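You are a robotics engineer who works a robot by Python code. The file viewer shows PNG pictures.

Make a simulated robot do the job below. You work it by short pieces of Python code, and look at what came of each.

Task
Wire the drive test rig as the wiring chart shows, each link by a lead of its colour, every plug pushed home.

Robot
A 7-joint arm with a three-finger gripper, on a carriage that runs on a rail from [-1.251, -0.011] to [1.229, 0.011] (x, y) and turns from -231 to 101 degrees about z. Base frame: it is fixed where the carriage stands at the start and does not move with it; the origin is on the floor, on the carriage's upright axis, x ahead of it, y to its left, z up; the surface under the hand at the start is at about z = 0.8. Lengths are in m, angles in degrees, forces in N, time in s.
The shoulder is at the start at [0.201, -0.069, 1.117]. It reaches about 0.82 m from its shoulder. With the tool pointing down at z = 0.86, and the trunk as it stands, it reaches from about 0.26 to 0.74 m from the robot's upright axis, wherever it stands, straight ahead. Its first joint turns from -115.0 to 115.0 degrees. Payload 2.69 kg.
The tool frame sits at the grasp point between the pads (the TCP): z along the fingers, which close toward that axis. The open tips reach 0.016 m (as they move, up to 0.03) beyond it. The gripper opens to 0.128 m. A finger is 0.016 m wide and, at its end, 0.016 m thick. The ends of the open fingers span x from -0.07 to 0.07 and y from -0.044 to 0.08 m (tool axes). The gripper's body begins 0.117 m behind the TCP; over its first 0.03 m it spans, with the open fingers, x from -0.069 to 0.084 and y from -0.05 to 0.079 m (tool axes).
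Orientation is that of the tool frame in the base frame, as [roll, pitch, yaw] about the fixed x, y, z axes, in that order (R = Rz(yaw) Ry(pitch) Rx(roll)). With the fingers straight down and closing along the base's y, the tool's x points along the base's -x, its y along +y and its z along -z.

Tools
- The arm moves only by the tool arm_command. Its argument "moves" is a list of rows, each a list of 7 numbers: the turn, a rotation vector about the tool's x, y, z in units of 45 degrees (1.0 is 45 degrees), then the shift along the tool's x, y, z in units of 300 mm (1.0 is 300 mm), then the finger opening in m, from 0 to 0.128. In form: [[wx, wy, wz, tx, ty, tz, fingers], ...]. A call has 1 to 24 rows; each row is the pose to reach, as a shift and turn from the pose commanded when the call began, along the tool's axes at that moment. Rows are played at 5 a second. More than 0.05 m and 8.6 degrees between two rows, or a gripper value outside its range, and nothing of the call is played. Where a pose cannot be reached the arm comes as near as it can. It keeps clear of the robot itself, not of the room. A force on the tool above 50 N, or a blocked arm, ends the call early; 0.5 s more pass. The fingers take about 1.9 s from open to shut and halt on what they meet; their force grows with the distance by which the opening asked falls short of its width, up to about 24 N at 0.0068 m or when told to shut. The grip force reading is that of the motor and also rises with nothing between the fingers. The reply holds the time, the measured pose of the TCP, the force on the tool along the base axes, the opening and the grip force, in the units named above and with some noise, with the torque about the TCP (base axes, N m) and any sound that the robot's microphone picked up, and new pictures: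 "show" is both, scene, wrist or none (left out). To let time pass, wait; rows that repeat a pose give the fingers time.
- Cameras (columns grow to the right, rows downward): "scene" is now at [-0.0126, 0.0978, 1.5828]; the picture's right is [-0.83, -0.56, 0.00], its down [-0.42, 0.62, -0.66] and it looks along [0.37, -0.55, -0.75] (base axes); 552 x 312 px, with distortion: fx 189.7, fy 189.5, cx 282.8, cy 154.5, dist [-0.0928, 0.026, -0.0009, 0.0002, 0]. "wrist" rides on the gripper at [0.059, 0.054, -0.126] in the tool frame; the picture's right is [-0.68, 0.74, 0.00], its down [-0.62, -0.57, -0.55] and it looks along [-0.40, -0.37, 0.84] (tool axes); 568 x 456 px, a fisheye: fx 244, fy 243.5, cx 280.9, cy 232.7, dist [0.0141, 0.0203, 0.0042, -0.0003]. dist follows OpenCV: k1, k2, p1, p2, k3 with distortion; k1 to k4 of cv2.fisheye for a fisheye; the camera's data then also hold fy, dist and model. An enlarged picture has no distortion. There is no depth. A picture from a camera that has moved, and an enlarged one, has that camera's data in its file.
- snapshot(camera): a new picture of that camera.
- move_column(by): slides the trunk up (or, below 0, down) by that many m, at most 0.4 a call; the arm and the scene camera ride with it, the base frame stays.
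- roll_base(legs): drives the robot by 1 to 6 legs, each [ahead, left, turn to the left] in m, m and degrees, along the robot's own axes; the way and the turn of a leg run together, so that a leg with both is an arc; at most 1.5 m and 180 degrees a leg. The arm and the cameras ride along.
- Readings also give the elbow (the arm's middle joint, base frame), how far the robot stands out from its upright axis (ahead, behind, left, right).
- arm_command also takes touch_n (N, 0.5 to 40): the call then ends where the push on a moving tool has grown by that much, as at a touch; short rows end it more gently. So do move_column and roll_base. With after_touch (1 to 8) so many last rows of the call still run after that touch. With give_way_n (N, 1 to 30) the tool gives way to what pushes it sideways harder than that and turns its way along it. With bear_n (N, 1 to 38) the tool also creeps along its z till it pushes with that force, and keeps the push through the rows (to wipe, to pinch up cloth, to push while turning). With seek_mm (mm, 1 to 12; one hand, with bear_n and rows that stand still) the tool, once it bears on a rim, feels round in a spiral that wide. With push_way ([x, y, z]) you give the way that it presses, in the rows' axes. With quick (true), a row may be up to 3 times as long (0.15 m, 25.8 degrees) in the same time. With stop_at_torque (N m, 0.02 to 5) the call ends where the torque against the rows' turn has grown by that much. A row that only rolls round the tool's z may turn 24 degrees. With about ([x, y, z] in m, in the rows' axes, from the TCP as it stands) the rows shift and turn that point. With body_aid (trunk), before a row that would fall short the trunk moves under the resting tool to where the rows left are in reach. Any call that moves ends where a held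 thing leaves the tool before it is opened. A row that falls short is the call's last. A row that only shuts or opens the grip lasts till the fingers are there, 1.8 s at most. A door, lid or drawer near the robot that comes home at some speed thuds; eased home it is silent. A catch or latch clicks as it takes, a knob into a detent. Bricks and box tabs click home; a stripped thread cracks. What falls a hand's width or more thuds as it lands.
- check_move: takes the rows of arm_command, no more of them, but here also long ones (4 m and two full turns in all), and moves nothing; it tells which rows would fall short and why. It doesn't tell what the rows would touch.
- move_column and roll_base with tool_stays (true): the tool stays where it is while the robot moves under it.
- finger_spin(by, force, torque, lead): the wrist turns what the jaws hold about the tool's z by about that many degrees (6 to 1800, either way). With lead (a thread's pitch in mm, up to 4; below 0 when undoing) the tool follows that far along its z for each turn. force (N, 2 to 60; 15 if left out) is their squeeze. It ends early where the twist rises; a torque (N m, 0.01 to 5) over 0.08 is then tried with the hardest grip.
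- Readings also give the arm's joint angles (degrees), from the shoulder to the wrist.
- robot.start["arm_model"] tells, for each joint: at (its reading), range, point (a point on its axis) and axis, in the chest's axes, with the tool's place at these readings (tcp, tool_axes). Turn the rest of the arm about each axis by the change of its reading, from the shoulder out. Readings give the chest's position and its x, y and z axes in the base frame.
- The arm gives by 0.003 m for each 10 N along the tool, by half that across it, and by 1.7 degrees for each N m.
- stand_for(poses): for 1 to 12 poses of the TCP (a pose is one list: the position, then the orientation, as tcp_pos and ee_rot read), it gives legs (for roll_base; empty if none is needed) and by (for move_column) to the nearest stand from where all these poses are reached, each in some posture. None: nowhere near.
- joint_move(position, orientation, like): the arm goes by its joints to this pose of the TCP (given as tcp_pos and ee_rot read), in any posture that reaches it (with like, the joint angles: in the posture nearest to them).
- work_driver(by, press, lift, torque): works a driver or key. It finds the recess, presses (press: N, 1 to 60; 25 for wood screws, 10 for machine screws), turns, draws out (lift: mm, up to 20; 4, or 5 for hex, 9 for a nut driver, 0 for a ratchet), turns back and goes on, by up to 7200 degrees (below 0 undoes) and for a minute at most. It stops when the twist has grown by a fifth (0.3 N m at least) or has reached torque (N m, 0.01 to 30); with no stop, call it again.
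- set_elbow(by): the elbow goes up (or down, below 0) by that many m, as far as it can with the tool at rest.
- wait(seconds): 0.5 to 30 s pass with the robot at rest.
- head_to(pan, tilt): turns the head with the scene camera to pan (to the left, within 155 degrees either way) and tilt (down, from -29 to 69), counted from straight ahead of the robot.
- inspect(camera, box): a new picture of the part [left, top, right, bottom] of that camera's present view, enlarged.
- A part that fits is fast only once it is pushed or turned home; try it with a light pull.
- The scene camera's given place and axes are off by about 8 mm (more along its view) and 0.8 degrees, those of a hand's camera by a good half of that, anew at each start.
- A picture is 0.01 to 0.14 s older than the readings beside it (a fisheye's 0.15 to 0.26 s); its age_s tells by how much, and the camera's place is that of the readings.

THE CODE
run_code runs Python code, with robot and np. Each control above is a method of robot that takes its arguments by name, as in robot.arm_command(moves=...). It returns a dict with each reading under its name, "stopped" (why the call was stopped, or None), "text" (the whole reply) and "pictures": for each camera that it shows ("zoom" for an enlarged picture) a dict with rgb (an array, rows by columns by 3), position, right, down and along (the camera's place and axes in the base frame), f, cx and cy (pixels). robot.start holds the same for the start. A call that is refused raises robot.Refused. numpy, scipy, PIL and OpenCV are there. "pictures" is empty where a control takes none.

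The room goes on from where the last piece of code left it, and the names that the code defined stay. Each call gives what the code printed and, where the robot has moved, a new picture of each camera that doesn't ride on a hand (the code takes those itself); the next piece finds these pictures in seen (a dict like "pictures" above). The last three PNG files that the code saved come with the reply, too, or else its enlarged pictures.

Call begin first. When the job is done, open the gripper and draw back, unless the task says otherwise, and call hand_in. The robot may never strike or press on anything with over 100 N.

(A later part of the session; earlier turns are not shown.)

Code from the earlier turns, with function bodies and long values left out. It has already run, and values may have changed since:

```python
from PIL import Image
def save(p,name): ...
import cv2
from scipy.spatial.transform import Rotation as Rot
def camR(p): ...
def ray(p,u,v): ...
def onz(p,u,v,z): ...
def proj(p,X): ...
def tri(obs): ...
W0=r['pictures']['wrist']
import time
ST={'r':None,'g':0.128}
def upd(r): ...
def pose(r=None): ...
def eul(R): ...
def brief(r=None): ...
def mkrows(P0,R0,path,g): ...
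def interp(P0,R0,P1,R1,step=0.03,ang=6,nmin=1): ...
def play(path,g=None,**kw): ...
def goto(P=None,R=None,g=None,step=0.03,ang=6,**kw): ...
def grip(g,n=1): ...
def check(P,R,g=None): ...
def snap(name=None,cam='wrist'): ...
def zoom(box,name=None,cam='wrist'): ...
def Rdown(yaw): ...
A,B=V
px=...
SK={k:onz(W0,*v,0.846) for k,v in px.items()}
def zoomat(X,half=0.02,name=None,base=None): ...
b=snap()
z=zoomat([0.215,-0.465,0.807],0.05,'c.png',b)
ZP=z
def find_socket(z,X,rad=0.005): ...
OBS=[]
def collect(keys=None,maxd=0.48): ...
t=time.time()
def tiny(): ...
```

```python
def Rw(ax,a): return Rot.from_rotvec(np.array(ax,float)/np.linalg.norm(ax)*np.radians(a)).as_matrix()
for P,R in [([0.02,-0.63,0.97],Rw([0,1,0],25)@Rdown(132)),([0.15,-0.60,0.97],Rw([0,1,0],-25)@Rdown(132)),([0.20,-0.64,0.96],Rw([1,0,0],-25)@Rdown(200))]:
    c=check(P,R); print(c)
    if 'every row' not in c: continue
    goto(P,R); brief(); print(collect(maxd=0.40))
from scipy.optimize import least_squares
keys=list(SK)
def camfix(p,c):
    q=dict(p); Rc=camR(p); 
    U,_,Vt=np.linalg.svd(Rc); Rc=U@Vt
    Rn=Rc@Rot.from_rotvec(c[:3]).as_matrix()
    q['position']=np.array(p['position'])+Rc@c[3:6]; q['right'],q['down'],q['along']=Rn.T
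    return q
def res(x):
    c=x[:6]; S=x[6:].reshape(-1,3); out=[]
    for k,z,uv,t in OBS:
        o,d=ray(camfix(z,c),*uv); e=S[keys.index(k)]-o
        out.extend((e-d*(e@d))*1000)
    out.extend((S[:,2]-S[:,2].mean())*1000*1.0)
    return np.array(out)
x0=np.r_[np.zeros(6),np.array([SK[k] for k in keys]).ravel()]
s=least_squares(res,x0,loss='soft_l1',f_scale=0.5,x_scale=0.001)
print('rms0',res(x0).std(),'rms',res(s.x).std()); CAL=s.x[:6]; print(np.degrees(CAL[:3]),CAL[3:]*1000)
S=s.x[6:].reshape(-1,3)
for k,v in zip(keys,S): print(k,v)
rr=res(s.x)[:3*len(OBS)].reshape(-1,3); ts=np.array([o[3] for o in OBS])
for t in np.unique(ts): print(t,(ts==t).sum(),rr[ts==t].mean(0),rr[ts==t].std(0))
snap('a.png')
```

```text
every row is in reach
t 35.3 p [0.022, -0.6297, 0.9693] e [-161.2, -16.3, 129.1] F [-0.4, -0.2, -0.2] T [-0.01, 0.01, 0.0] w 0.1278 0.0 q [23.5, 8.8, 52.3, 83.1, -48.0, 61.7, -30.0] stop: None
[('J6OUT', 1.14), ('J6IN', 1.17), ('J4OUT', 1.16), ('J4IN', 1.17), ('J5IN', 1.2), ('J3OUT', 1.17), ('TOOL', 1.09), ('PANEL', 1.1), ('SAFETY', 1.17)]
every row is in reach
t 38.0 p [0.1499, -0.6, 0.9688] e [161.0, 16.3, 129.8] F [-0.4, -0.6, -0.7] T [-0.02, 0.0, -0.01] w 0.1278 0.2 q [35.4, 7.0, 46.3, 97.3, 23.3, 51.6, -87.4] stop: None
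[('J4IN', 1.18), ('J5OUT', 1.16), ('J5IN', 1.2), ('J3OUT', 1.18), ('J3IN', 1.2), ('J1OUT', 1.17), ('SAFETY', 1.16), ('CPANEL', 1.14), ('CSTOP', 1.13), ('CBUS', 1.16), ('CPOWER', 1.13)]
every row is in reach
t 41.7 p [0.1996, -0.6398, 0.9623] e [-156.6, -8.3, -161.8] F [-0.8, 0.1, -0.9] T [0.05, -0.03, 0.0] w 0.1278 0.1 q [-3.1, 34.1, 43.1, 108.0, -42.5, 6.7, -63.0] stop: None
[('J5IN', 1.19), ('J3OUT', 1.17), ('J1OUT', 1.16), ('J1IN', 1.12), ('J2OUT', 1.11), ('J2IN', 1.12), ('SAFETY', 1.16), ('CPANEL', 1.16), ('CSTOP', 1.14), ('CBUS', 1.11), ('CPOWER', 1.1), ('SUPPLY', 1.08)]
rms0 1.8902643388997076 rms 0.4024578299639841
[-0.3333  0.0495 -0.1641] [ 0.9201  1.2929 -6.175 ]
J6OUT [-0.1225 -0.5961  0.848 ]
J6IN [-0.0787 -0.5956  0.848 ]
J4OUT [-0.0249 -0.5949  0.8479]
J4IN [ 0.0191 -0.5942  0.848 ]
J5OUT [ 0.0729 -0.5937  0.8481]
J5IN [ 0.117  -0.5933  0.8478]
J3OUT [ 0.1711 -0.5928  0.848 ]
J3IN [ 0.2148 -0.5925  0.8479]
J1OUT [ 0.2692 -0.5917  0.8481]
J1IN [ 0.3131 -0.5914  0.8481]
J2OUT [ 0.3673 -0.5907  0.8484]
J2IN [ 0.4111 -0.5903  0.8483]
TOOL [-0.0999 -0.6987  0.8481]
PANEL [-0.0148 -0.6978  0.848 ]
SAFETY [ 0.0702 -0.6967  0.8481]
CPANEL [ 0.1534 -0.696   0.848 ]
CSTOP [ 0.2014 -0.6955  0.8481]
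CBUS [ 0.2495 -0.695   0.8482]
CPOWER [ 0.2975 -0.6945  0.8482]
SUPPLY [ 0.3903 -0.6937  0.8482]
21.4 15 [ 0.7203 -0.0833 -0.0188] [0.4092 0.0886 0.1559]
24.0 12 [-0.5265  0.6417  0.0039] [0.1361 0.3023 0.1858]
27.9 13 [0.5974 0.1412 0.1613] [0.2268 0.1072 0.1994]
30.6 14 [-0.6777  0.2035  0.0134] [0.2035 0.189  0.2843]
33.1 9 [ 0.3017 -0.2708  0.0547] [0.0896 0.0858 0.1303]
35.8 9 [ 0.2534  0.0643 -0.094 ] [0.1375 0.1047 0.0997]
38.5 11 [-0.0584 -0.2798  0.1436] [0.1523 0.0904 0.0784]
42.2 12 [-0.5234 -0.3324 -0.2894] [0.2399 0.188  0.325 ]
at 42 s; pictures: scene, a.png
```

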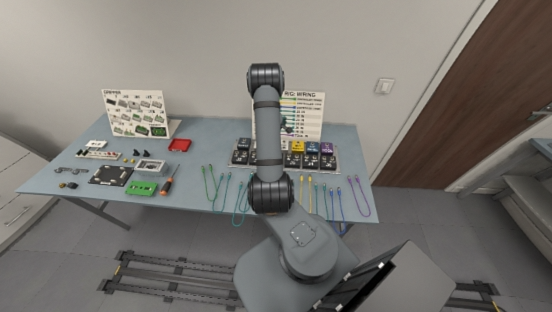

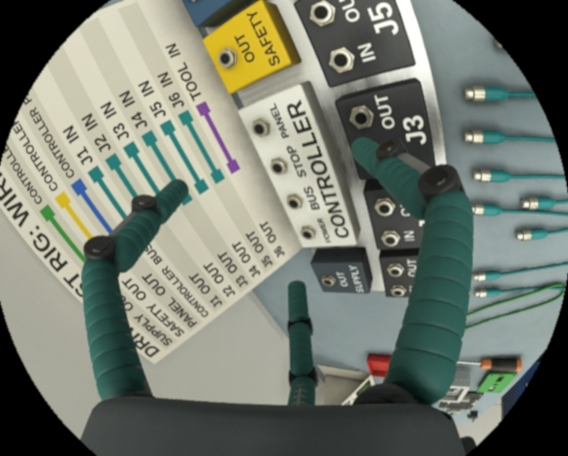

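```python
for k,v in zip(keys,S): SK[k]=v.copy()
def snap(name=None,cam='wrist'):
    p=robot.snapshot(camera=cam)['pictures'][cam]
    if cam=='wrist': p=camfix(p,CAL)
    p['tool']=pose()
    if name: save(p,name)
    return p
def zoom(box,name=None,cam='wrist'):
    p=robot.inspect(camera=cam,box=[int(round(b)) for b in box])['pictures']['zoom']
    if cam=='wrist': p=camfix(p,CAL)
    p['tool']=pose()
    if name: save(p,name)
    return p
AM=robot.start['arm_model']; Q0=np.array(AM['at']); AX=np.array(AM['axis']); AX/=np.linalg.norm(AX,axis=1)[:,None]; PT=np.array(AM['point']); LIM=np.array(AM['range'])
def fk(q,full=False):
    R=np.eye(3); t=np.zeros(3); axs=[];pts=[]
    for i in range(7):
        axs.append(R@AX[i]); pts.append(R@PT[i]+t)
        a=np.radians(q[i]-Q0[i]); k=AX[i]; K=np.array([[0,-k[2],k[1]],[k[2],0,-k[0]],[-k[1],k[0],0]])
        Ri=np.eye(3)+np.sin(a)*K+(1-np.cos(a))*K@K
        t=t+R@(PT[i]-Ri@PT[i]); R=R@Ri
    P=R@np.array(AM['tcp'])+t; Rt=R@np.array(AM['tool_axes']).T
    return (P,Rt,np.array(axs),np.array(pts)) if full else (P,Rt)
def chest(r=None):
    r=r or ST['r']; return np.array(r['chest position']),np.array(r['chest axes']).T
cp,cR=chest(); P,R=fk(ST['r']['joint angles']); print(cp+cR@P,eul(cR@R),pose()[0],ST['r']['ee_rot']); print(cR)
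goto([0.2,-0.55,1.0],Rdown(150)); grip(0.019); upd(robot.wait(seconds=0.5)); brief()
def T2W(X,tool=None):
    P,R=tool or pose(); return np.array(X)@R.T+P
def W2T(X,tool=None):
    P,R=tool or pose(); return (np.array(X)-P)@R
FD=[np.array([np.cos(np.radians(a)),np.sin(np.radians(a)),0]) for a in (90,-30,210)]
def drawsph(img,p,C,r,col=(255,0,0)):
    d=C-p['position']; L=np.linalg.norm(d); d/=L; e1=np.cross(d,[0.3,0.2,1]); e1/=np.linalg.norm(e1); e2=np.cross(d,e1)
    t=np.linspace(0,2*np.pi,40); q=proj(p,C+r*(np.outer(np.cos(t),e1)+np.outer(np.sin(t),e2))/np.sqrt(1-(r/L)**2))
    cv2.polylines(img,[np.round(q*8).astype(np.int32)],True,col,1,cv2.LINE_AA,3)
z=zoom([225,150,345,270]); img=z['rgb'].copy(); w=ST['r']['gripper_width']
for f in FD:
    for zs,col in ((0.010,(255,255,0)),(0.021,(255,0,0))): drawsph(img,z,T2W(f*(w/2+0.008)+[0,0,zs]),0.008,col)
Image.fromarray(img).save('a.png'); ZF=z
print(W2T(z['position']))
```

```text
[ 0.2008 -0.6394  0.9618] [-156.6857   -8.453  -161.9127] [ 0.1995 -0.64    0.9625] [-156.6, -8.4, -161.9]
[[ 0.6396  0.7687 -0.0001]
 [-0.7687  0.6396 -0.0001]
 [ 0.      0.0002  1.    ]]
t 46.7 p [0.2013, -0.5492, 0.9996] e [-179.9, 0.1, 149.9] F [-1.3, 0.0, -0.2] T [-0.01, 0.02, -0.02] w 0.0191 0.0 q [8.8, 18.6, 35.7, 102.8, -12.4, 48.0, -60.2] stop: None
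[ 0.062   0.0559 -0.1323]
at 47 s; pictures: scene, a.png
```

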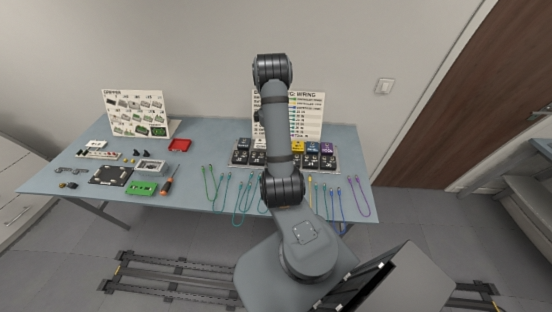

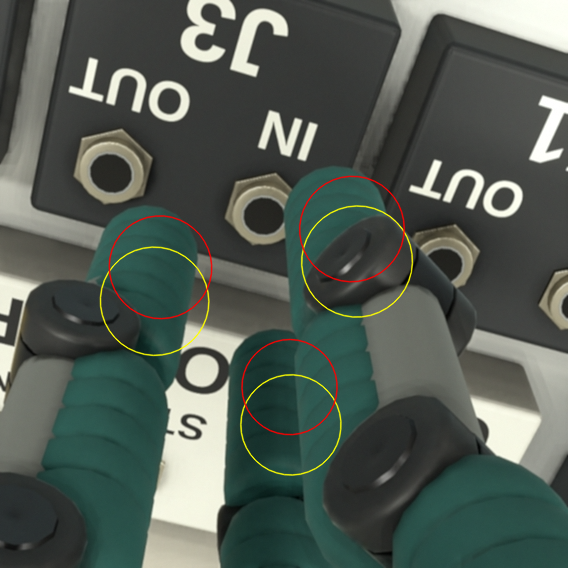

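```python
def ortho(p,xr,yr,z=0.805,res=0.001,grid=0.05,name=None):
    # picture as seen from the robot: right = -x, up = -y
    xs=np.arange(xr[1],xr[0],-res); ys=np.arange(yr[0],yr[1],res)
    Xg,Yg=np.meshgrid(xs,ys); Pw=np.stack([Xg.ravel(),Yg.ravel(),np.full(Xg.size,z)],1)
    q=proj(p,Pw).astype(np.float32); 
    bad=((Pw-p['position'])@np.array(p['along']))<(-0.02 if p.get('model')=='fisheye' else 0.01); q[bad]=-10
    img=cv2.remap(p['rgb'],q[:,0].reshape(Xg.shape),q[:,1].reshape(Xg.shape),cv2.INTER_CUBIC)
    raw=img.copy()
    if grid:
        for x in np.arange(np.ceil(xr[0]/grid)*grid,xr[1],grid):
            u=int(round((xr[1]-x)/res)); cv2.putText(img,'%.2f'%x,(u-14,10),0,0.33,(255,0,0),1)
            for y in np.arange(np.ceil(yr[0]/grid)*grid,yr[1],grid):
                v=int(round((y-yr[0])/res)); cv2.drawMarker(img,(u,v),(255,0,0),cv2.MARKER_CROSS,5,1)
        for y in np.arange(np.ceil(yr[0]/grid)*grid,yr[1],grid):
            v=int(round((y-yr[0])/res)); cv2.putText(img,'%.2f'%y,(0,v+4),0,0.33,(255,0,0),1)
    if name: Image.fromarray(img).save(name)
    return raw
grip(0.128)
goto([0.1,-0.50,1.08],Rdown(132)); 
r=upd(robot.roll_base(legs=[[0,0,-40]])); brief(); print(r['robot x, y, heading'])
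goto([-0.12,-0.50,1.05],Rw([1,0,0],20)@Rdown(132)); upd(robot.wait(seconds=0.5)); brief()
p=snap('a.png'); ortho(p,(-0.38,0.3),(-0.75,-0.22),name='b.png')
r=upd(robot.head_to(pan=0,tilt=52))
```

```text
t 52.1 p [-0.2495, -0.4461, 1.0786] e [179.7, 0.1, 92.0] F [-0.2, 0.1, 0.3] T [-0.01, -0.02, 0.02] w 0.128 0.1 q [14.9, 26.1, 16.0, 114.7, -15.0, 57.8, -59.3] stop: None
[-0.0021, 0.0001, -90.6]
t 54.6 p [-0.1187, -0.5, 1.049] e [166.2, -14.8, 133.7] F [0.0, -0.5, 0.1] T [0.03, -0.01, -0.01] w 0.128 0.0 q [6.8, 7.0, 34.4, 95.2, -29.0, 83.0, -77.6] stop: None
at 56 s; pictures: scene, a.png, b.png
```

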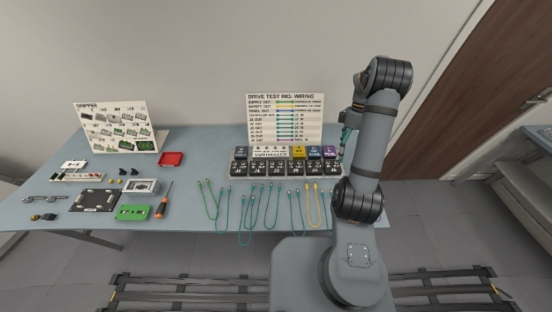

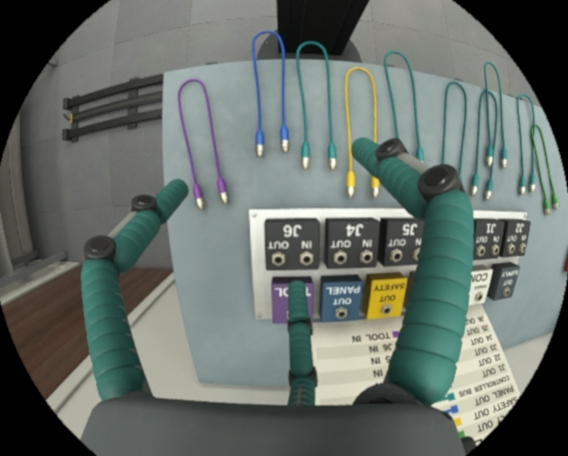

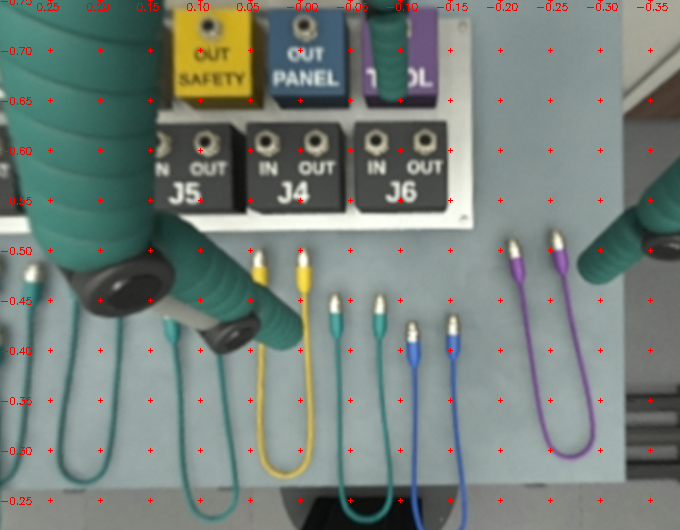

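```python
goto([-0.235,-0.53,0.93],Rw([1,0,0],15)@Rdown(132)); upd(robot.wait(seconds=0.5)); brief()
b=snap()
z=zoomat([-0.238,-0.49,0.807],0.04,'a.png',b); ZP=z
raw=ortho(z,(-0.28,-0.20),(-0.53,-0.45),z=0.8075,res=0.000125,grid=0.01,name='b.png'); print(z['position'],z['f'])
```

```text
t 58.3 p [-0.235, -0.5292, 0.93] e [169.8, -11.1, 133.1] F [-1.0, 0.0, 0.8] T [-0.01, 0.0, -0.01] w 0.128 0.0 q [15.1, 10.4, 55.0, 83.9, -25.5, 64.3, -80.2] stop: None
[-0.2335 -0.4822  1.0792] 1752.0
at 58 s; pictures: scene, a.png, b.png
```

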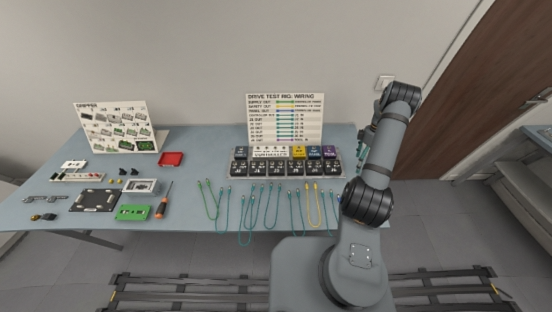

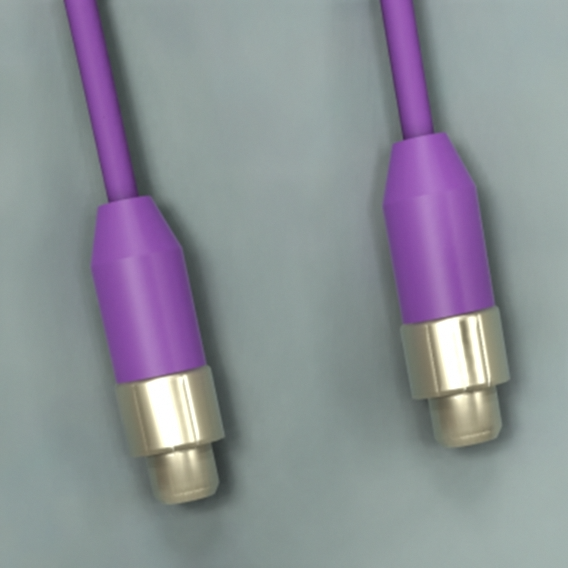

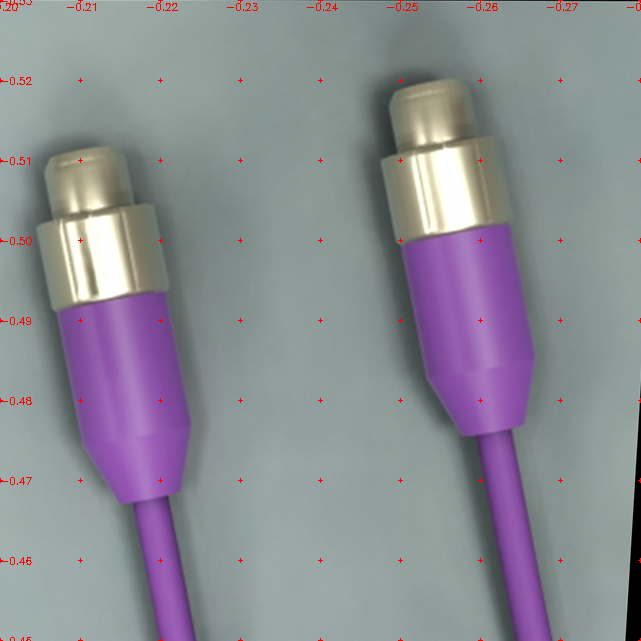

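```python
from scipy.ndimage import map_coordinates
PS=np.array([0,1.3,9,9.001,20,20.001,37,45])*1e-3; PR=np.array([4.0,5.2,5.2,7.3,7.3,6.9,6.9,4.1])*1e-3
def unit(v): v=np.array(v,float); return v/np.linalg.norm(v)
FOFF=np.array([0.0014,-0.0014,0]); ZS=0.023   # seen offset of finger centre (tool axes), pad sphere centre
def model_pts(T,a,cam):
    """edge points (world), outward direction (world) and weights"""
    pts=[];nrm=[];kind=[]
    for s in np.r_[np.arange(2.5,8.1,1.1),np.arange(10,19.1,1.0),np.arange(21.5,36.1,1.0),np.arange(38,44.1,1.5)]*1e-3:
        C=T-a*s; r=np.interp(s,PS,PR); v=cam-C; vp=v-a*(v@a); L=np.linalg.norm(vp); e1=vp/L; e2=np.cross(a,e1)
        if s<0.009 and v@a<0 and (0.009-s)<np.sqrt(0.0073**2-0.0052**2)*(-(v@a)/L)+0.0005: continue
        for sg in (1,-1):
            n=e1*(r/L)+sg*e2*np.sqrt(1-(r/L)**2); pts.append(C+r*n); nrm.append(n); kind.append(0)
    v=cam-(T-a*0.02); vp=v-a*(v@a); e1=unit(vp); e2=np.cross(a,e1); behind=v@a<0; cot=abs(v@a)/np.linalg.norm(vp)
    for ph in np.radians(np.arange(-50,51,10)):
        n=e1*np.cos(ph)+e2*np.sin(ph)
        pts.append(T-a*0.020+n*(0.0069 if behind else 0.0073)); nrm.append(a); kind.append(1)   # colour/metal boundary
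        if behind:
            pts.append(T-a*0.009+n*0.0073); nrm.append(a); kind.append(2)
        if abs(ph)<0.7:
            if behind and cot>1.05: pts.append(T-a*0.0013+n*0.0052)
            else: pts.append(T+n*0.0040*(1 if behind else -1))
            nrm.append(a); kind.append(3)
    return np.array(pts),np.array(nrm),np.array(kind)
def finger_mask(p,X,w):
    Xt=W2T(X,p['tool']); ct=W2T(p['position'],p['tool']); ok=np.ones(len(X),bool)
    for f in FD:
        for zz,rr,dr in [(z_,0.0092,0) for z_ in np.arange(-0.06,ZS+1e-4,0.0025)[::-1]+0.0005]+[(-0.008,0.0105,0.007)]:
            c=FOFF+f*(w/2+0.008+dr)+[0,0,zz]; d=Xt-ct; L=np.linalg.norm(d,axis=1); d=d/L[:,None]; t=d@(c-ct)
            dist=np.sqrt(np.maximum(0,(c-ct)@(c-ct)-t*t)); ok&=~((dist<rr)&(t<L+0.004))
    return ok
def fit_plug(pics,T,a,prior=None,ranges=(3.0,1.6,0.9,0.6),w=None,draw=None):
    T=np.array(T,float); a=unit(a)
    ims=[cv2.GaussianBlur(p['rgb'].astype(np.float32),(0,0),1.0) for p in pics]
    for rg in ranges:
        data=[]
        for p,im in zip(pics,ims):
            X,N,kd=model_pts(T,a,p['position']); q=proj(p,X); qn=proj(p,X+N*0.001)-q
            tang=np.where((kd==0)[:,None],a,np.cross(a,X-(T-np.outer((T-X)@a,a)))); tang/=np.linalg.norm(tang,axis=1)[:,None]
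            qt=proj(p,X+tang*0.001)-q; qt/=np.linalg.norm(qt,axis=1)[:,None]; n2=np.stack([-qt[:,1],qt[:,0]],1); n2*=np.sign((n2*qn).sum(1))[:,None]
            sc=np.median(np.linalg.norm(qn[kd==0],axis=1)); ok=finger_mask(p,X,p.get('w',ST['r']['gripper_width']))
            ts=np.arange(-rg*sc,rg*sc+0.01,0.25); prof=0
            for off in (-2,0,2):
                xy=q[:,None,:]+off*qt[:,None,:]+ts[None,:,None]*n2[:,None,:]
                prof=prof+np.stack([map_coordinates(im[...,c],[xy[...,1],xy[...,0]],order=1,mode='nearest') for c in range(3)],-1)/3
            dp=np.gradient(prof,axis=1)*4; lum=dp.mean(-1,keepdims=True)
            gr=np.sqrt((lum[...,0])**2*0.6+((dp-lum)**2).sum(-1)*2.0); gr=cv2.GaussianBlur(gr,(0,0),sigmaX=2,sigmaY=0.01)
            gw=gr*np.exp(-0.5*(ts/(rg*sc*0.8))**2); j=gw.argmax(1); g=gr[np.arange(len(j)),j]
            ok&=(j>0)&(j<len(ts)-1)&(g>2.5)&(q[:,0]>3)&(q[:,1]>3)&(q[:,0]<im.shape[1]-3)&(q[:,1]<im.shape[0]-3)
            e=q+ts[j][:,None]*n2
            data.append((p,X[ok],e[ok],n2[ok],sc,np.where(kd[ok]==2,0.4,1.0)*np.minimum(1,g[ok]/8)))
        b1=unit(np.cross(a,[0.3,0.5,0.8])); b2=np.cross(a,b1); C0=T-a*0.02
        def mv(x): return Rot.from_rotvec(b1*x[3]+b2*x[4]).as_matrix()
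        def rs(x,pr=True):
            M=mv(x); out=[]
            for p,X,e,n2,sc,wt in data:
                if len(X): out.append(((proj(p,(X-C0)@M.T+C0+x[:3])-e)*n2).sum(1)/sc/0.15*wt)
            if prior and pr: out.append(np.array(prior(M@(T-C0)+C0+x[:3],M@a)))
            return np.concatenate(out)
        def rs2(x):
            r=rs(x); n=sum(len(d[1]) for d in data); r[:n]=np.sign(r[:n])*np.sqrt(np.log1p(r[:n]**2)); return r
        s=least_squares(rs2,np.zeros(5),x_scale=[1e-3]*3+[0.05]*2,diff_step=None); M=mv(s.x)
        rr=rs(s.x,False); T=M@(T-C0)+C0+s.x[:3]; a=M@a
    info=dict(n=len(rr),inl=int((abs(rr)<1.3).sum()),med=round(float(np.median(abs(rr))*0.15),3))
    if draw:
        outs=[]
        for (p,X,e,n2,sc,wt) in data:
            img=p['rgb'].copy(); Xm,_,_=model_pts(T,a,p['position'])
            for u in proj(p,Xm): cv2.circle(img,(int(u[0]*8),int(u[1]*8)),8,(255,0,0),-1,cv2.LINE_AA,3)
            outs.append(img)
        Image.fromarray(np.hstack(outs)).save(draw)
    return T,a,info
ZT=0.800
def flatprior(T,a): return [((T-a*0.02)[2]-(ZT+0.0073))/0.0003,a[2]/0.01]
t=time.time()
print(fit_plug([ZP],[-0.2105,-0.5115,0.8073],[0.19,-0.98,0],flatprior,draw='a.png'),time.time()-t)
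print(fit_plug([ZP],[-0.2535,-0.52,0.8073],[0.19,-0.98,0],flatprior,draw='b.png'))
print(fit_plug([ZP],[-0.2535,-0.52,0.8073],[0.19,-0.98,0],None))
```

```text
(array([-0.21  , -0.5119,  0.8073]), array([ 0.1919, -0.9814,  0.0008]), {'n': 98, 'inl': 96, 'med': 0.045}) 0.43932485580444336
(array([-0.253 , -0.5203,  0.8072]), array([ 0.1906, -0.9817, -0.0011]), {'n': 94, 'inl': 93, 'med': 0.043})
(array([-0.2537, -0.5194,  0.8019]), array([ 0.1757, -0.9719, -0.157 ]), {'n': 99, 'inl': 90, 'med': 0.044})
at 58 s; pictures: a.png, b.png
```

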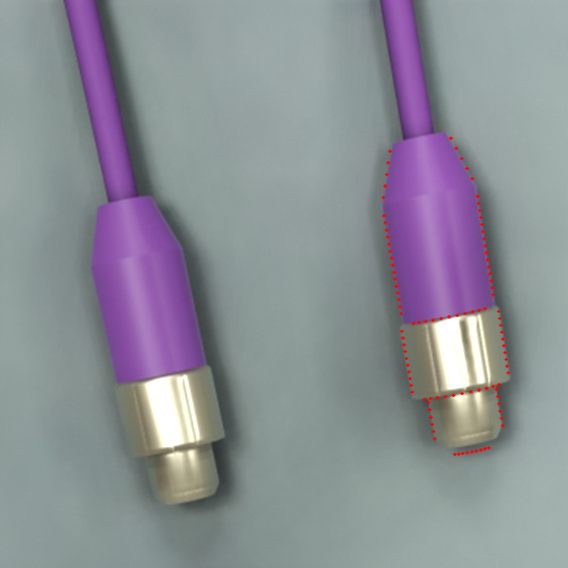

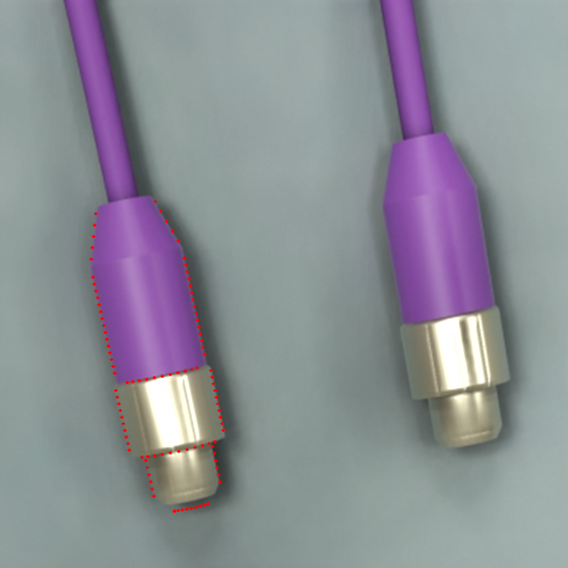

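```python
PS=np.array([0,1.3,8,8.001,19,19.001,36,44])*1e-3
def model_pts(T,a,cam):
    pts=[];nrm=[];kind=[]
    for s in np.r_[np.arange(2.2,7.1,0.8),np.arange(9,18.1,1.0),np.arange(20.5,35.1,1.0),np.arange(37,43.1,1.5)]*1e-3:
        C=T-a*s; r=np.interp(s,PS,PR); v=cam-C; vp=v-a*(v@a); L=np.linalg.norm(vp); e1=vp/L; e2=np.cross(a,e1)
        if s<0.008 and v@a<0 and (0.008-s)<np.sqrt(0.0073**2-0.0052**2)*(-(v@a)/L)+0.0005: continue
        for sg in (1,-1):
            n=e1*(r/L)+sg*e2*np.sqrt(1-(r/L)**2); pts.append(C+r*n); nrm.append(n); kind.append(0)
    v=cam-(T-a*0.02); vp=v-a*(v@a); e1=unit(vp); e2=np.cross(a,e1); behind=v@a<0; cot=abs(v@a)/np.linalg.norm(vp)
    for ph in np.radians(np.arange(-50,51,10)):
        n=e1*np.cos(ph)+e2*np.sin(ph)
        pts.append(T-a*0.019+n*(0.0069 if behind else 0.0073)); nrm.append(a); kind.append(1)
        if behind:
            pts.append(T-a*0.008+n*0.0073); nrm.append(a); kind.append(2)
        if abs(ph)<0.7 and not(behind and cot>2.6):
            if behind and cot>1.05: pts.append(T-a*0.0013+n*0.0052)
            else: pts.append(T+n*0.0040*(1 if behind else -1))
            nrm.append(a); kind.append(3)
    return np.array(pts),np.array(nrm),np.array(kind)
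UP=np.array([0,0,1.]); DN=-UP
FA=FD[1]; TH=28.
def graspR(a,up,th=None,fa=None):
    th=np.radians(TH if th is None else th); fa=FA if fa is None else fa
    a=unit(a); up=unit(up-a*(up@a)); z=np.cos(th)*a-np.sin(th)*up; f=np.sin(th)*a+np.cos(th)*up
    return np.array([f,np.cross(z,f),z]).T@np.array([fa,np.cross(UP,fa),UP])
def pinch_pt(w=0.0185,fa=None):
    fa=FA if fa is None else fa
    return FOFF-fa*(w/2+0.008)/2+np.array([0,0,ZS])
def hvec(deg): return np.array([np.cos(np.radians(deg)),np.sin(np.radians(deg)),0])
def ik(P,R,q0,cp=None,cR=None,it=60,center=0.0):
    if cp is None: cp,cR=chest()
    Pc=cR.T@(P-cp); Rc=cR.T@R; q=np.array(q0,float)
    for i in range(it):
        p,r,axs,pts=fk(q,True); e=np.r_[Pc-p,0.3*Rot.from_matrix(Rc@r.T).as_rotvec()]
        if np.linalg.norm(e)<2e-4: break
        J=np.vstack([np.cross(axs,p-pts).T,0.3*axs.T])
        dq=J.T@np.linalg.solve(J@J.T+1e-4*np.eye(6),e); m=np.abs(dq).max()
        if m>0.3: dq*=0.3/m
        q=np.clip(q+np.degrees(dq),LIM[:,0],LIM[:,1])
    return q,np.linalg.norm(e)
def simpath(poses,q=None,cp=None,cR=None,start=None,verbose=True):
    q=np.array(ST['r']['joint angles']) if q is None else q
    P0,R0=start or pose(); worst=0; qs=[]
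    for P,R in poses:
        for Pi,Ri in interp(P0,R0,P,R):
            q,e=ik(Pi,Ri,q,cp,cR); worst=max(worst,e); qs.append(q)
        if verbose: print(np.round(q),round(worst,4))
        P0,R0=P,R
    return np.array(qs),worst
def checkseq(poses):
    P0,R0=pose(); return robot.check_move(moves=mkrows(P0,R0,poses,ST['g']))['text']
T1,a1,_=fit_plug([ZP],[-0.2105,-0.511,0.8073],[0.19,-0.98,0],flatprior); print(T1,a1,_)
Rg=graspR(a1,UP); Pg=T1-a1*0.031-Rg@pinch_pt()
print(Pg,eul(Rg))
for hd in (180,-135,-45,0):
    Ri=graspR(DN,-hvec(hd)); Pi=SK['TOOL']+[0,0,0.023]-Ri@pinch_pt()
    seq=[(Pg+[0,0,0.1],Rg),(Pg,Rg),(Pg+[0,0,0.1],Rg),(Pi+[0,0,0.05],Ri),(Pi,Ri)]
    print(hd); qs,w=simpath(seq); print('min|q6|',abs(qs[:,5]).min()); print(checkseq(seq))
```

```text
[-0.2102 -0.5109  0.8072] [ 0.1922 -0.9814 -0.0035] {'n': 105, 'inl': 103, 'med': 0.021}
[-0.22   -0.4638  0.8241] [-137.001   -49.7496 -129.6209]
180
[ -54.  134.   74.   86.  -80.  -76. -106.] 0.0028
[ -47.  128.   92.   72.  -80.  -75. -111.] 0.0028
[ -54.  134.   74.   86.  -80.  -76. -106.] 0.0028
[ -39.   44.   94.    2. -164. -104.  -31.] 0.0902
[ -36.   40.   99.    2. -164.  -99.  -30.] 0.1103
min|q6| 1.2619037344645605
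would fall short: row 4 (row 4: joint 5 at its end (1 is at the shoulder); short by 0.004 m and 3.0 degrees; another posture of the arm reaches the last pose; with body_aid the robot looks for a place from which the rows are in reach)
-135
[ -54.  134.   74.   86.  -80.  -76. -106.] 0.0028
[ -47.  128.   92.   72.  -80.  -75. -111.] 0.0028
[ -54.  134.   74.   86.  -80.  -76. -106.] 0.0028
[ -77.   93.   93.    2. -164.  -74.  -97.] 0.0726
[ -75.   91.   99.    2. -164.  -68.  -97.] 0.0906
min|q6| 1.2619037344645605
every row is in reach
-45
[ -54.  134.   74.   86.  -80.  -76. -106.] 0.0028
[ -47.  128.   92.   72.  -80.  -75. -111.] 0.0028
[ -54.  134.   74.   86.  -80.  -76. -106.] 0.0028
[  14.    8.   54.   91. -119.  -40.  110.] 0.0028
[  14.    9.   62.   88. -114.  -36.  101.] 0.0028
min|q6| 1.2619037344645605
every row is in reach
0
[ -54.  134.   74.   86.  -80.  -76. -106.] 0.0028
[ -47.  128.   92.   72.  -80.  -75. -111.] 0.0028
[ -54.  134.   74.   86.  -80.  -76. -106.] 0.0028
[  21.    0.   86.   16. -120. -108.  130.] 0.0028
[  14.    8.   92.   16. -123. -101.  123.] 0.008
min|q6| 1.2619037344645605
would fall short: row 4, 5 (row 4: the arm can't take that pose from this posture; short by 0.003 m and 2.0 degrees; no clear posture reaches the last pose from here; it does with the tool turned by [-11.0, 7.0, -6.0] degrees about the base axes; with body_aid the robot looks for a place from which the rows are in reach)
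at 58 s; pictures: scene
```

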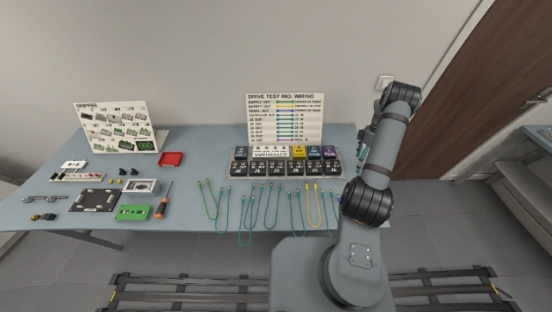

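```python
goto([-0.15,-0.55,1.0],Rw([1,0,0],15)@Rdown(132))
r=upd(robot.roll_base(legs=[[0,0.12,0]])); print(r['robot x, y, heading']); upd(robot.wait(seconds=0.5)); brief()
def sock_meas(k,b=None,name=None):
    X=SK[k]; z=zoomat(X,0.015,name,b); f=find_socket(z,X)
    return None if f is None else onz(z,*f[1],0.8481)
b=snap()
for k in ('J6OUT','J4OUT','J5IN','TOOL','SAFETY'):
    m=sock_meas(k,b); print(k,None if m is None else (m-SK[k])*1000)
def margin(q):
    return min(np.min(np.minimum(q-LIM[:,0],LIM[:,1]-q)),abs(q[5])-10)
def ik_all(P,R,cp=None,cR=None,n=40,seed=0):
    rng=np.random.default_rng(seed); out=[]
    for i in range(n):
        q0=np.array([rng.uniform(-80,80),rng.uniform(-90,90),60,90,rng.uniform(-120,120),rng.choice([-70,70]),rng.uniform(-120,120)])
        q,e=ik(P,R,q0,cp,cR)
        if e<1e-3: out.append(q)
    return sorted(out,key=lambda q:-margin(q))
for q in ik_all(Pg+[0,0,0.06],Rg)[:14]: print(np.round(q),round(margin(q)))
tiny()
```

```text
[0.1209, 0.0013, -90.5]
t 61.8 p [-0.0311, -0.548, 1.0003] e [169.8, -11.1, 133.1] F [-0.2, 0.4, -0.2] T [0.02, 0.02, 0.01] w 0.128 0.1 q [9.3, 6.7, 44.5, 86.5, -25.8, 74.7, -77.0] stop: None
J6OUT [0.5748 0.0027 0.0905]
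J4OUT [ 0.9885 -0.4502  0.1555]
J5IN [ 1.9112 -0.8763  0.2956]
TOOL [ 0.8491 -0.6648  0.0448]
SAFETY [ 1.4335 -1.5715  0.0205]
[  10.   78.   78.   93.  -83.  -75. -119.] 53
[13. 75. 78. 96. 56. 74. 17.] 51
[ 4. 84. 79. 88. 52. 76. 22.] 51
[15. 72. 77. 98. 58. 74. 15.] 49
[-1. 89. 80. 84. 50. 78. 25.] 46
[  26.   60.   76.  105.  -76.  -73. -131.] 41
[  27.   59.   76.  105.  -76.  -73. -132.] 40
[-8. 97. 82. 76. 47. 80. 30.] 38
[ -11.  100.   83.   73.  -88.  -81. -101.] 35
[ 43.  36.  76. 114.  74.  73.  -1.] 33
[ 52.  23.  76. 117.  79.  75.  -5.] 30
[ 56.  17.  76. 117.  81.  75.  -6.] 30
[ 64.   3.  76. 118.  86.  77.  -7.] 29
[  58.   14.   76.  118.  -55.  -76. -144.] 28
at 62 s; pictures: scene, t.png
```

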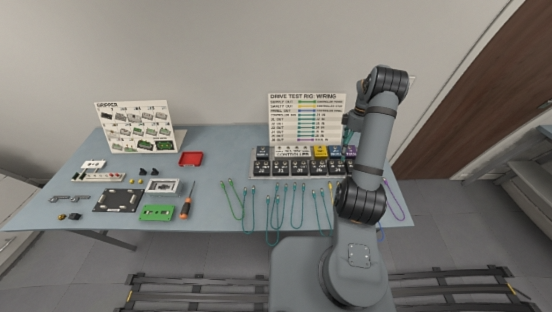

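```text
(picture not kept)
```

```python
Ri=graspR(DN,-hvec(-50)); Pi=SK['TOOL']+[0,0,0.023]-Ri@pinch_pt()
seq=[(np.array([-0.24,-0.40,0.96]),Rw([1,0,0],0)@Rdown(160)),(Pg+[0,0,0.1],Rg),(Pg,Rg),(Pg+[0,0,0.1],Rg),(Pi+[0,0,0.05],Ri),(Pi,Ri)]
qs,w=simpath(seq); print('min|q6|',abs(qs[:,5]).min()); print(checkseq(seq))
```

```text
[  35.   16.   36.  115.   -9.   34. -130.] 0.0
[ 112. -135.   58.   89.   78.   16. -172.] 0.596
[ 112. -135.   80.   66.   73.   18. -172.] 0.6004
[ 112. -135.   58.   89.   78.   16. -172.] 0.6004
[ 36.  -8.  61.  74.  28.  49. -82.] 0.6004
[ 36.  -8.  68.  72.  33.  45. -86.] 0.6004
min|q6| 3.5615593269219668
would fall short: row 2, 3, 4, 5 (row 2: joint 1, 7 at its end (1 is at the shoulder); short by 0.048 m and 69.0 degrees; another posture of the arm reaches the last pose; with body_aid the robot looks for a place from which the rows are in reach)
at 62 s; pictures: scene
```

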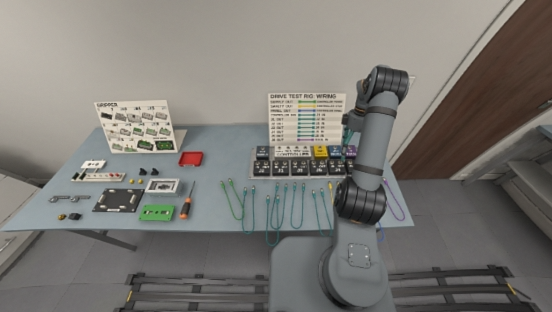

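```python
def fkw(q,cp=None,cR=None):
    if cp is None: cp,cR=chest()
    p,r=fk(q); return cp+cR@p,cR@r
def qnow(): return np.array(ST['r']['joint angles'],float)
def best_q(P,R,qref=None,cp=None,cR=None,sign=1,n=24):
    qref=qnow() if qref is None else qref; out=[]
    rng=np.random.default_rng(1)
    for i in range(n):
        q0=qref.copy() if i==0 else np.array([qref[0]+rng.normal()*20,qref[1]+rng.normal()*30,65,90,rng.uniform(-100,100),sign*70,rng.uniform(-140,140)])
        q,e=ik(P,R,np.clip(q0,LIM[:,0],LIM[:,1]),cp,cR,it=40)
        if e<1e-3 and q[5]*sign>0: out.append((np.abs((q-qref)*[1,0.5,0.3,0.3,0.3,0.3,0.2]).sum()+6*max(0,25-margin(q)),q))
    out.sort(key=lambda t:t[0]); return out[0][1] if out else None
def jpath(P1,R1,q1,start=None,q0=None,about=np.zeros(3),lift=0.0,step=0.03,ang=6.5,via=None):
    P0,R0=start or pose(); q0=qnow() if q0 is None else q0
    N=200; ts=np.linspace(0,1,N+1); Rs=[fk(q0+(q1-q0)*t)[1] for t in ts]; cR=chest()[1]
    e0=Rot.from_matrix((cR@Rs[0]).T@R0).as_rotvec(); e1=Rot.from_matrix((cR@Rs[-1]).T@R1).as_rotvec()
    A0=P0+R0@about; A1=P1+R1@about; out=[]; last=(P0,R0)
    for t,Rj in zip(ts[1:],Rs[1:]):
        R=cR@Rj@Rot.from_rotvec(e0*(1-t)+e1*t).as_matrix(); R=Rot.from_matrix(R).as_matrix()
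        P=A0+(A1-A0)*t+UP*lift*np.sin(np.pi*t)-R@about
        if t==1 or np.linalg.norm(P-last[0])>step or np.degrees(Rot.from_matrix(last[1].T@R).magnitude())>ang:
            out.append((P,R)); last=(P,R)
    return out
def thin(path,n=24):
    idx=np.unique(np.round(np.linspace(0,len(path)-1,min(n,len(path)))).astype(int)); return [path[i] for i in idx]
qg=best_q(Pg+[0,0,0.07],Rg); print(qg)
path=jpath(Pg+[0,0,0.07],Rg,qg); print(len(path))
qs,w=simpath(path,verbose=False); print(np.round(qs[::3]),w); print(checkseq(thin(path)))
qi=best_q(Pi+[0,0,0.04],Ri,qg); print(qi)
path2=jpath(Pi+[0,0,0.04],Ri,qi,start=path[-1],q0=qg,about=pinch_pt())
qs2,w=simpath(path2,q=qs[-1],start=path[-1],verbose=False); print(np.round(qs2[::3]),w); print(checkseq(thin(path,10)+thin(path2,14)))
```

```text
[ 18.9129  67.7941  74.9049 101.905   59.4623  73.3909  13.1079]
34
[[ 10.   7.  45.  85. -25.  76. -76.]
 [ 12.   9.  48.  82. -22.  80. -74.]
 [ 14.  10.  50.  79. -20.  83. -70.]
 [ 15.  12.  52.  77. -18.  85. -67.]
 [ 17.  14.  54.  75. -15.  88. -63.]
 [ 18.  16.  56.  74. -12.  89. -58.]
 [ 20.  18.  58.  73. -10.  90. -54.]
 [ 21.  20.  60.  73.  -6.  91. -49.]
 [ 22.  23.  61.  73.  -3.  91. -44.]
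 [ 23.  25.  63.  73.   0.  91. -39.]
 [ 23.  28.  64.  74.   4.  90. -34.]
 [ 24.  31.  65.  76.   7.  89. -29.]
 [ 24.  34.  66.  77.  11.  88. -25.]
 [ 24.  38.  67.  79.  15.  86. -20.]
 [ 24.  41.  68.  81.  19.  85. -15.]
 [ 24.  45.  69.  83.  23.  83. -11.]
 [ 24.  48.  70.  86.  28.  81.  -7.]
 [ 23.  51.  71.  89.  33.  79.  -3.]
 [ 23.  55.  72.  91.  38.  78.   1.]
 [ 22.  58.  73.  94.  43.  76.   4.]
 [ 22.  61.  73.  97.  49.  75.   7.]
 [ 21.  64.  74. 100.  55.  74.  10.]
 [ 20.  66.  75. 103.  60.  73.  12.]] 0.00019986508838904733
every row is in reach
[ 14.3403  21.1098  63.4555  70.8835  25.4167  53.3462 -88.3755]
[[ 20.  66.  74. 102.  59.  73.  11.]
 [ 18.  64.  73. 100.  57.  72.   7.]
 [ 17.  63.  73.  97.  55.  71.   2.]
 [ 16.  61.  72.  95.  52.  71.  -2.]
 [ 15.  60.  71.  92.  50.  70.  -6.]
 [ 14.  58.  70.  90.  47.  70. -11.]
 [ 13.  57.  70.  88.  45.  69. -16.]
 [ 12.  55.  69.  85.  42.  69. -21.]
 [ 11.  53.  69.  83.  40.  68. -26.]
 [ 10.  52.  68.  81.  38.  68. -31.]
 [  9.  50.  68.  78.  35.  67. -36.]
 [  8.  48.  68.  76.  33.  67. -42.]
 [  7.  46.  68.  74.  31.  66. -47.]
 [  7.  45.  67.  72.  29.  66. -53.]
 [  6.  43.  67.  70.  27.  65. -59.]
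 [  5.  41.  67.  69.  26.  64. -65.]
 [  5.  40.  67.  67.  24.  63. -71.]
 [  4.  38.  67.  65.  23.  62. -78.]
 [  3.  37.  67.  64.  21.  61. -84.]] 8.974544892892428e-05
every row is in reach
at 62 s; pictures: scene
```

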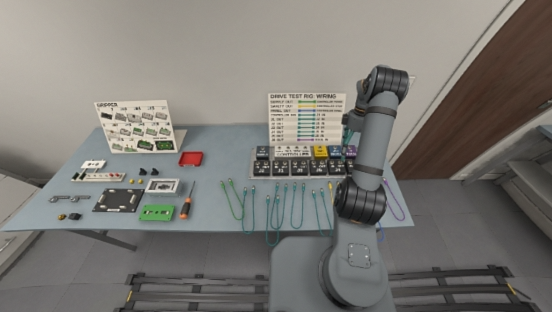

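```python
grip(0.03)
r=play(path); upd(robot.wait(seconds=0.5)); brief(); print(Pg+[0,0,0.07],eul(Rg)); print(r['text'])
b=snap('a.png'); z=zoomat(T1-a1*0.022,0.03,'b.png',b)
print(fit_plug([z],T1,a1,flatprior,draw='b.png'))
```

```text
t 71.4 p [-0.2194, -0.464, 0.8955] e [-137.0, -50.0, -129.4] F [-0.3, -0.1, 1.0] T [0.0, 0.01, -0.02] w 0.0304 0.0 q [22.3, 64.1, 74.7, 104.4, 61.1, 73.2, 10.4] stop: None
[-0.22   -0.4638  0.8941] [-137.001   -49.7496 -129.6209]
time_s: 70.9
tcp_pos: [-0.2194, -0.464, 0.8953]
ee_rot: [-136.9, -50.0, -129.6]
force: [0.4, 0.1, -1.2]
torque: [-0.03, 0.01, -0.01]
gripper_width: 0.0304
gripper_force: 0.0
joint angles: [22.3, 64.1, 74.7, 104.4, 61.1, 73.2, 10.5]
elbow: [-0.2276, -0.2199, 1.2588]
joints allow a turn about the tool's z of: [170.0, -230.0]
trunk travel left (down, up): [-0.834, 0.156]
robot x, y, heading: [0.1212, 0.0013, -90.5]
stands out: [0.51, 0.218, 1.321, 1.583]
chest position: [0.12, 0.0016, 1.2164]
chest axes: [[-0.0113, -0.9999, -0.0001], [0.9999, -0.0113, 0.0], [0.0, -0.0001, 1.0]]
head pan, tilt: [0.1, 51.9]
(array([-0.2088, -0.5112,  0.8075]), array([ 0.194 , -0.981 , -0.0025]), {'n': 83, 'inl': 73, 'med': 0.042})
at 71 s; pictures: scene, a.png, b.png
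```

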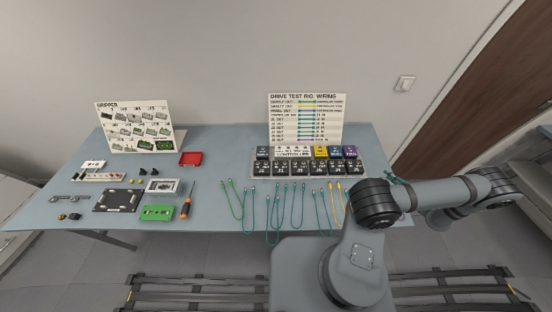

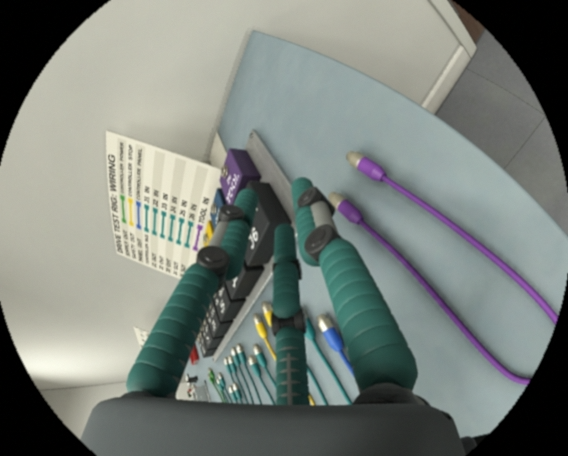

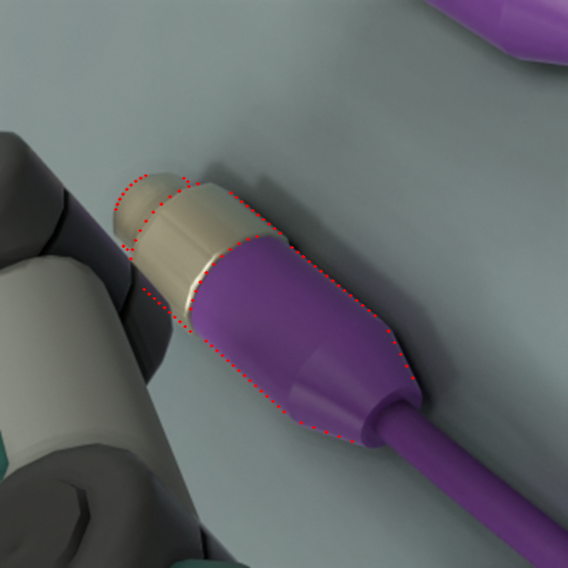

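```python
def gotoc(P,R=None,tol=0.0004,n=2,**kw):
    r=goto(P,R,**kw)
    for i in range(n):
        if r['stopped']: break
        e=np.array(P)-pose()[0]
        if np.linalg.norm(e)<tol: break
        r=goto(P,R,**kw)
    return r
T1=np.array([-0.2090,-0.5112,0.8073]); a1=unit([0.193,-0.981,0])
Rg=graspR(a1,UP); grip(0.027)
Pg=T1-a1*0.030-Rg@pinch_pt(0.027)
r=gotoc(Pg+[0,0,0.016],Rg,step=0.015); upd(robot.wait(seconds=0.5)); brief(); print(Pg)
b=snap('a.png'); z=zoomat(T1-a1*0.025,0.035,'b.png',b)
print(fit_plug([z],T1,a1,flatprior,draw='b.png'))
def scenezoom(X,half=0.06,name=None):
    b=snap(cam='scene'); u,v=proj(b,X)[0]; d=np.linalg.norm(np.array(X)-b['position']); h=max(half/d*b['f'],12)
    return zoom([max(0,u-h*1.3),max(0,v-h),min(552,u+h*1.3),min(312,v+h)],name,cam='scene')
scenezoom(T1,0.12,'c.png')
```

```text
goto off by 0.0034029375516992305 0.16289606284694805
time_s: 73.3
tcp_pos: [-0.2195, -0.4646, 0.839]
ee_rot: [-136.6, -49.9, -130.0]
force: [0.3, 0.1, -0.5]
torque: [0.03, -0.02, -0.03]
gripper_width: 0.0274
gripper_force: 0.1
joint angles: [24.1, 61.6, 85.4, 95.5, 62.8, 72.9, 8.7]
elbow: [-0.235, -0.2179, 1.2037]
joints allow a turn about the tool's z of: [180.0, -220.0]
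trunk travel left (down, up): [-0.834, 0.156]
robot x, y, heading: [0.1212, 0.0013, -90.5]
stands out: [0.51, 0.218, 1.321, 1.583]
chest position: [0.1197, 0.0016, 1.2164]
chest axes: [[-0.0113, -0.9999, -0.0001], [0.9999, -0.0113, 0.0003], [-0.0003, -0.0001, 1.0]]
head pan, tilt: [0.1, 51.9]
t 74.9 p [-0.2191, -0.4674, 0.8418] e [-136.9, -49.8, -129.4] F [-0.5, -0.1, 0.1] T [0.0, -0.02, 0.01] w 0.0274 0.0 q [24.1, 61.1, 85.2, 95.2, 62.7, 72.8, 9.4] stop: None
[-0.2184 -0.466   0.8259]
(array([-0.2089, -0.512 ,  0.8073]), array([ 0.2915, -0.9566, -0.    ]), {'n': 8, 'inl': 8, 'med': 0.019})
at 75 s; pictures: scene, a.png, b.png, c.png
```

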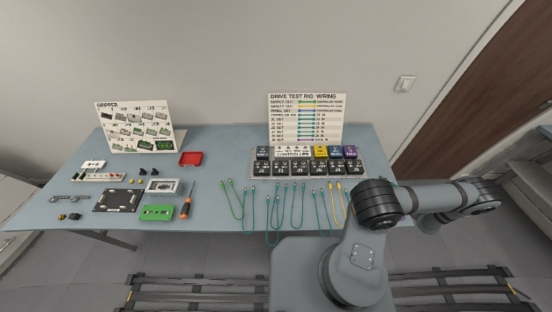

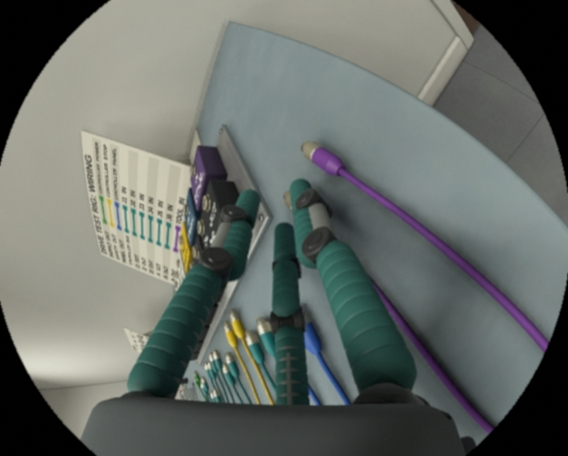

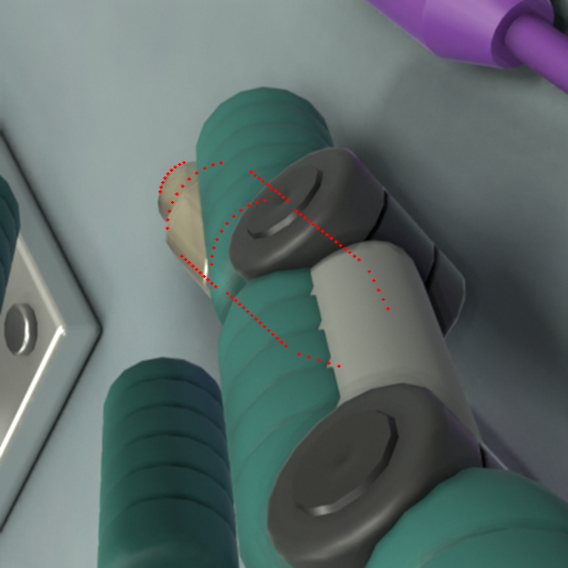

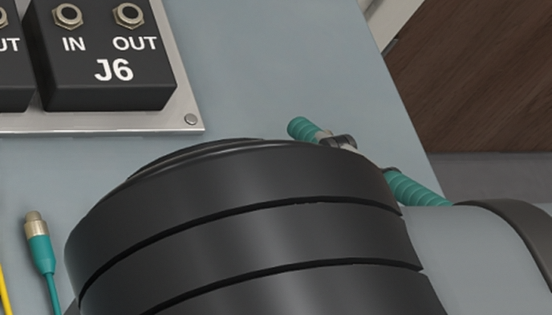

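```python
P0,R0=pose(); tgt=Pg+[0,0,-0.003]; tgt[:2]=P0[:2]+0.6*(Pg-P0)[:2]
r=goto(tgt,R0,step=0.002,touch_n=3.0); brief(); print(r['text'].split('\n')[0:2])
upd(robot.wait(seconds=0.5)); brief(); print('pinch pt',T2W(pinch_pt(0.027)), 'want',T1-a1*0.030)
b=snap(); z=zoomat(T1-a1*0.025,0.035,'b.png',b)
```

```text
STOPPED: stopped in row 8: the force on the tool changed by as much as was asked; the commanded pose now lies on the row's line, as far along as the tool got
t 76.9 p [-0.2167, -0.4652, 0.831] e [-136.9, -49.8, -129.4] F [-0.4, 1.2, 0.9] T [-0.04, -0.03, -0.03] w 0.0274 0.0 q [24.4, 60.7, 87.3, 93.5, 62.9, 72.8, 8.9] stop: stopped in row 8: the force on the tool changed by as much as was asked; the commanded pose now lies on the row's line, as far along as the tool got
['time_s: 76.9', 'tcp_pos: [-0.2167, -0.4652, 0.831]']
t 77.5 p [-0.2167, -0.4653, 0.831] e [-136.9, -49.8, -129.4] F [0.4, -0.2, -0.5] T [-0.02, 0.03, -0.01] w 0.0274 0.0 q [24.4, 60.7, 87.3, 93.6, 63.0, 72.8, 8.9] stop: None
pinch pt [-0.213  -0.481   0.8124] want [-0.2148 -0.4818  0.8073]
at 77 s; pictures: scene, b.png
```

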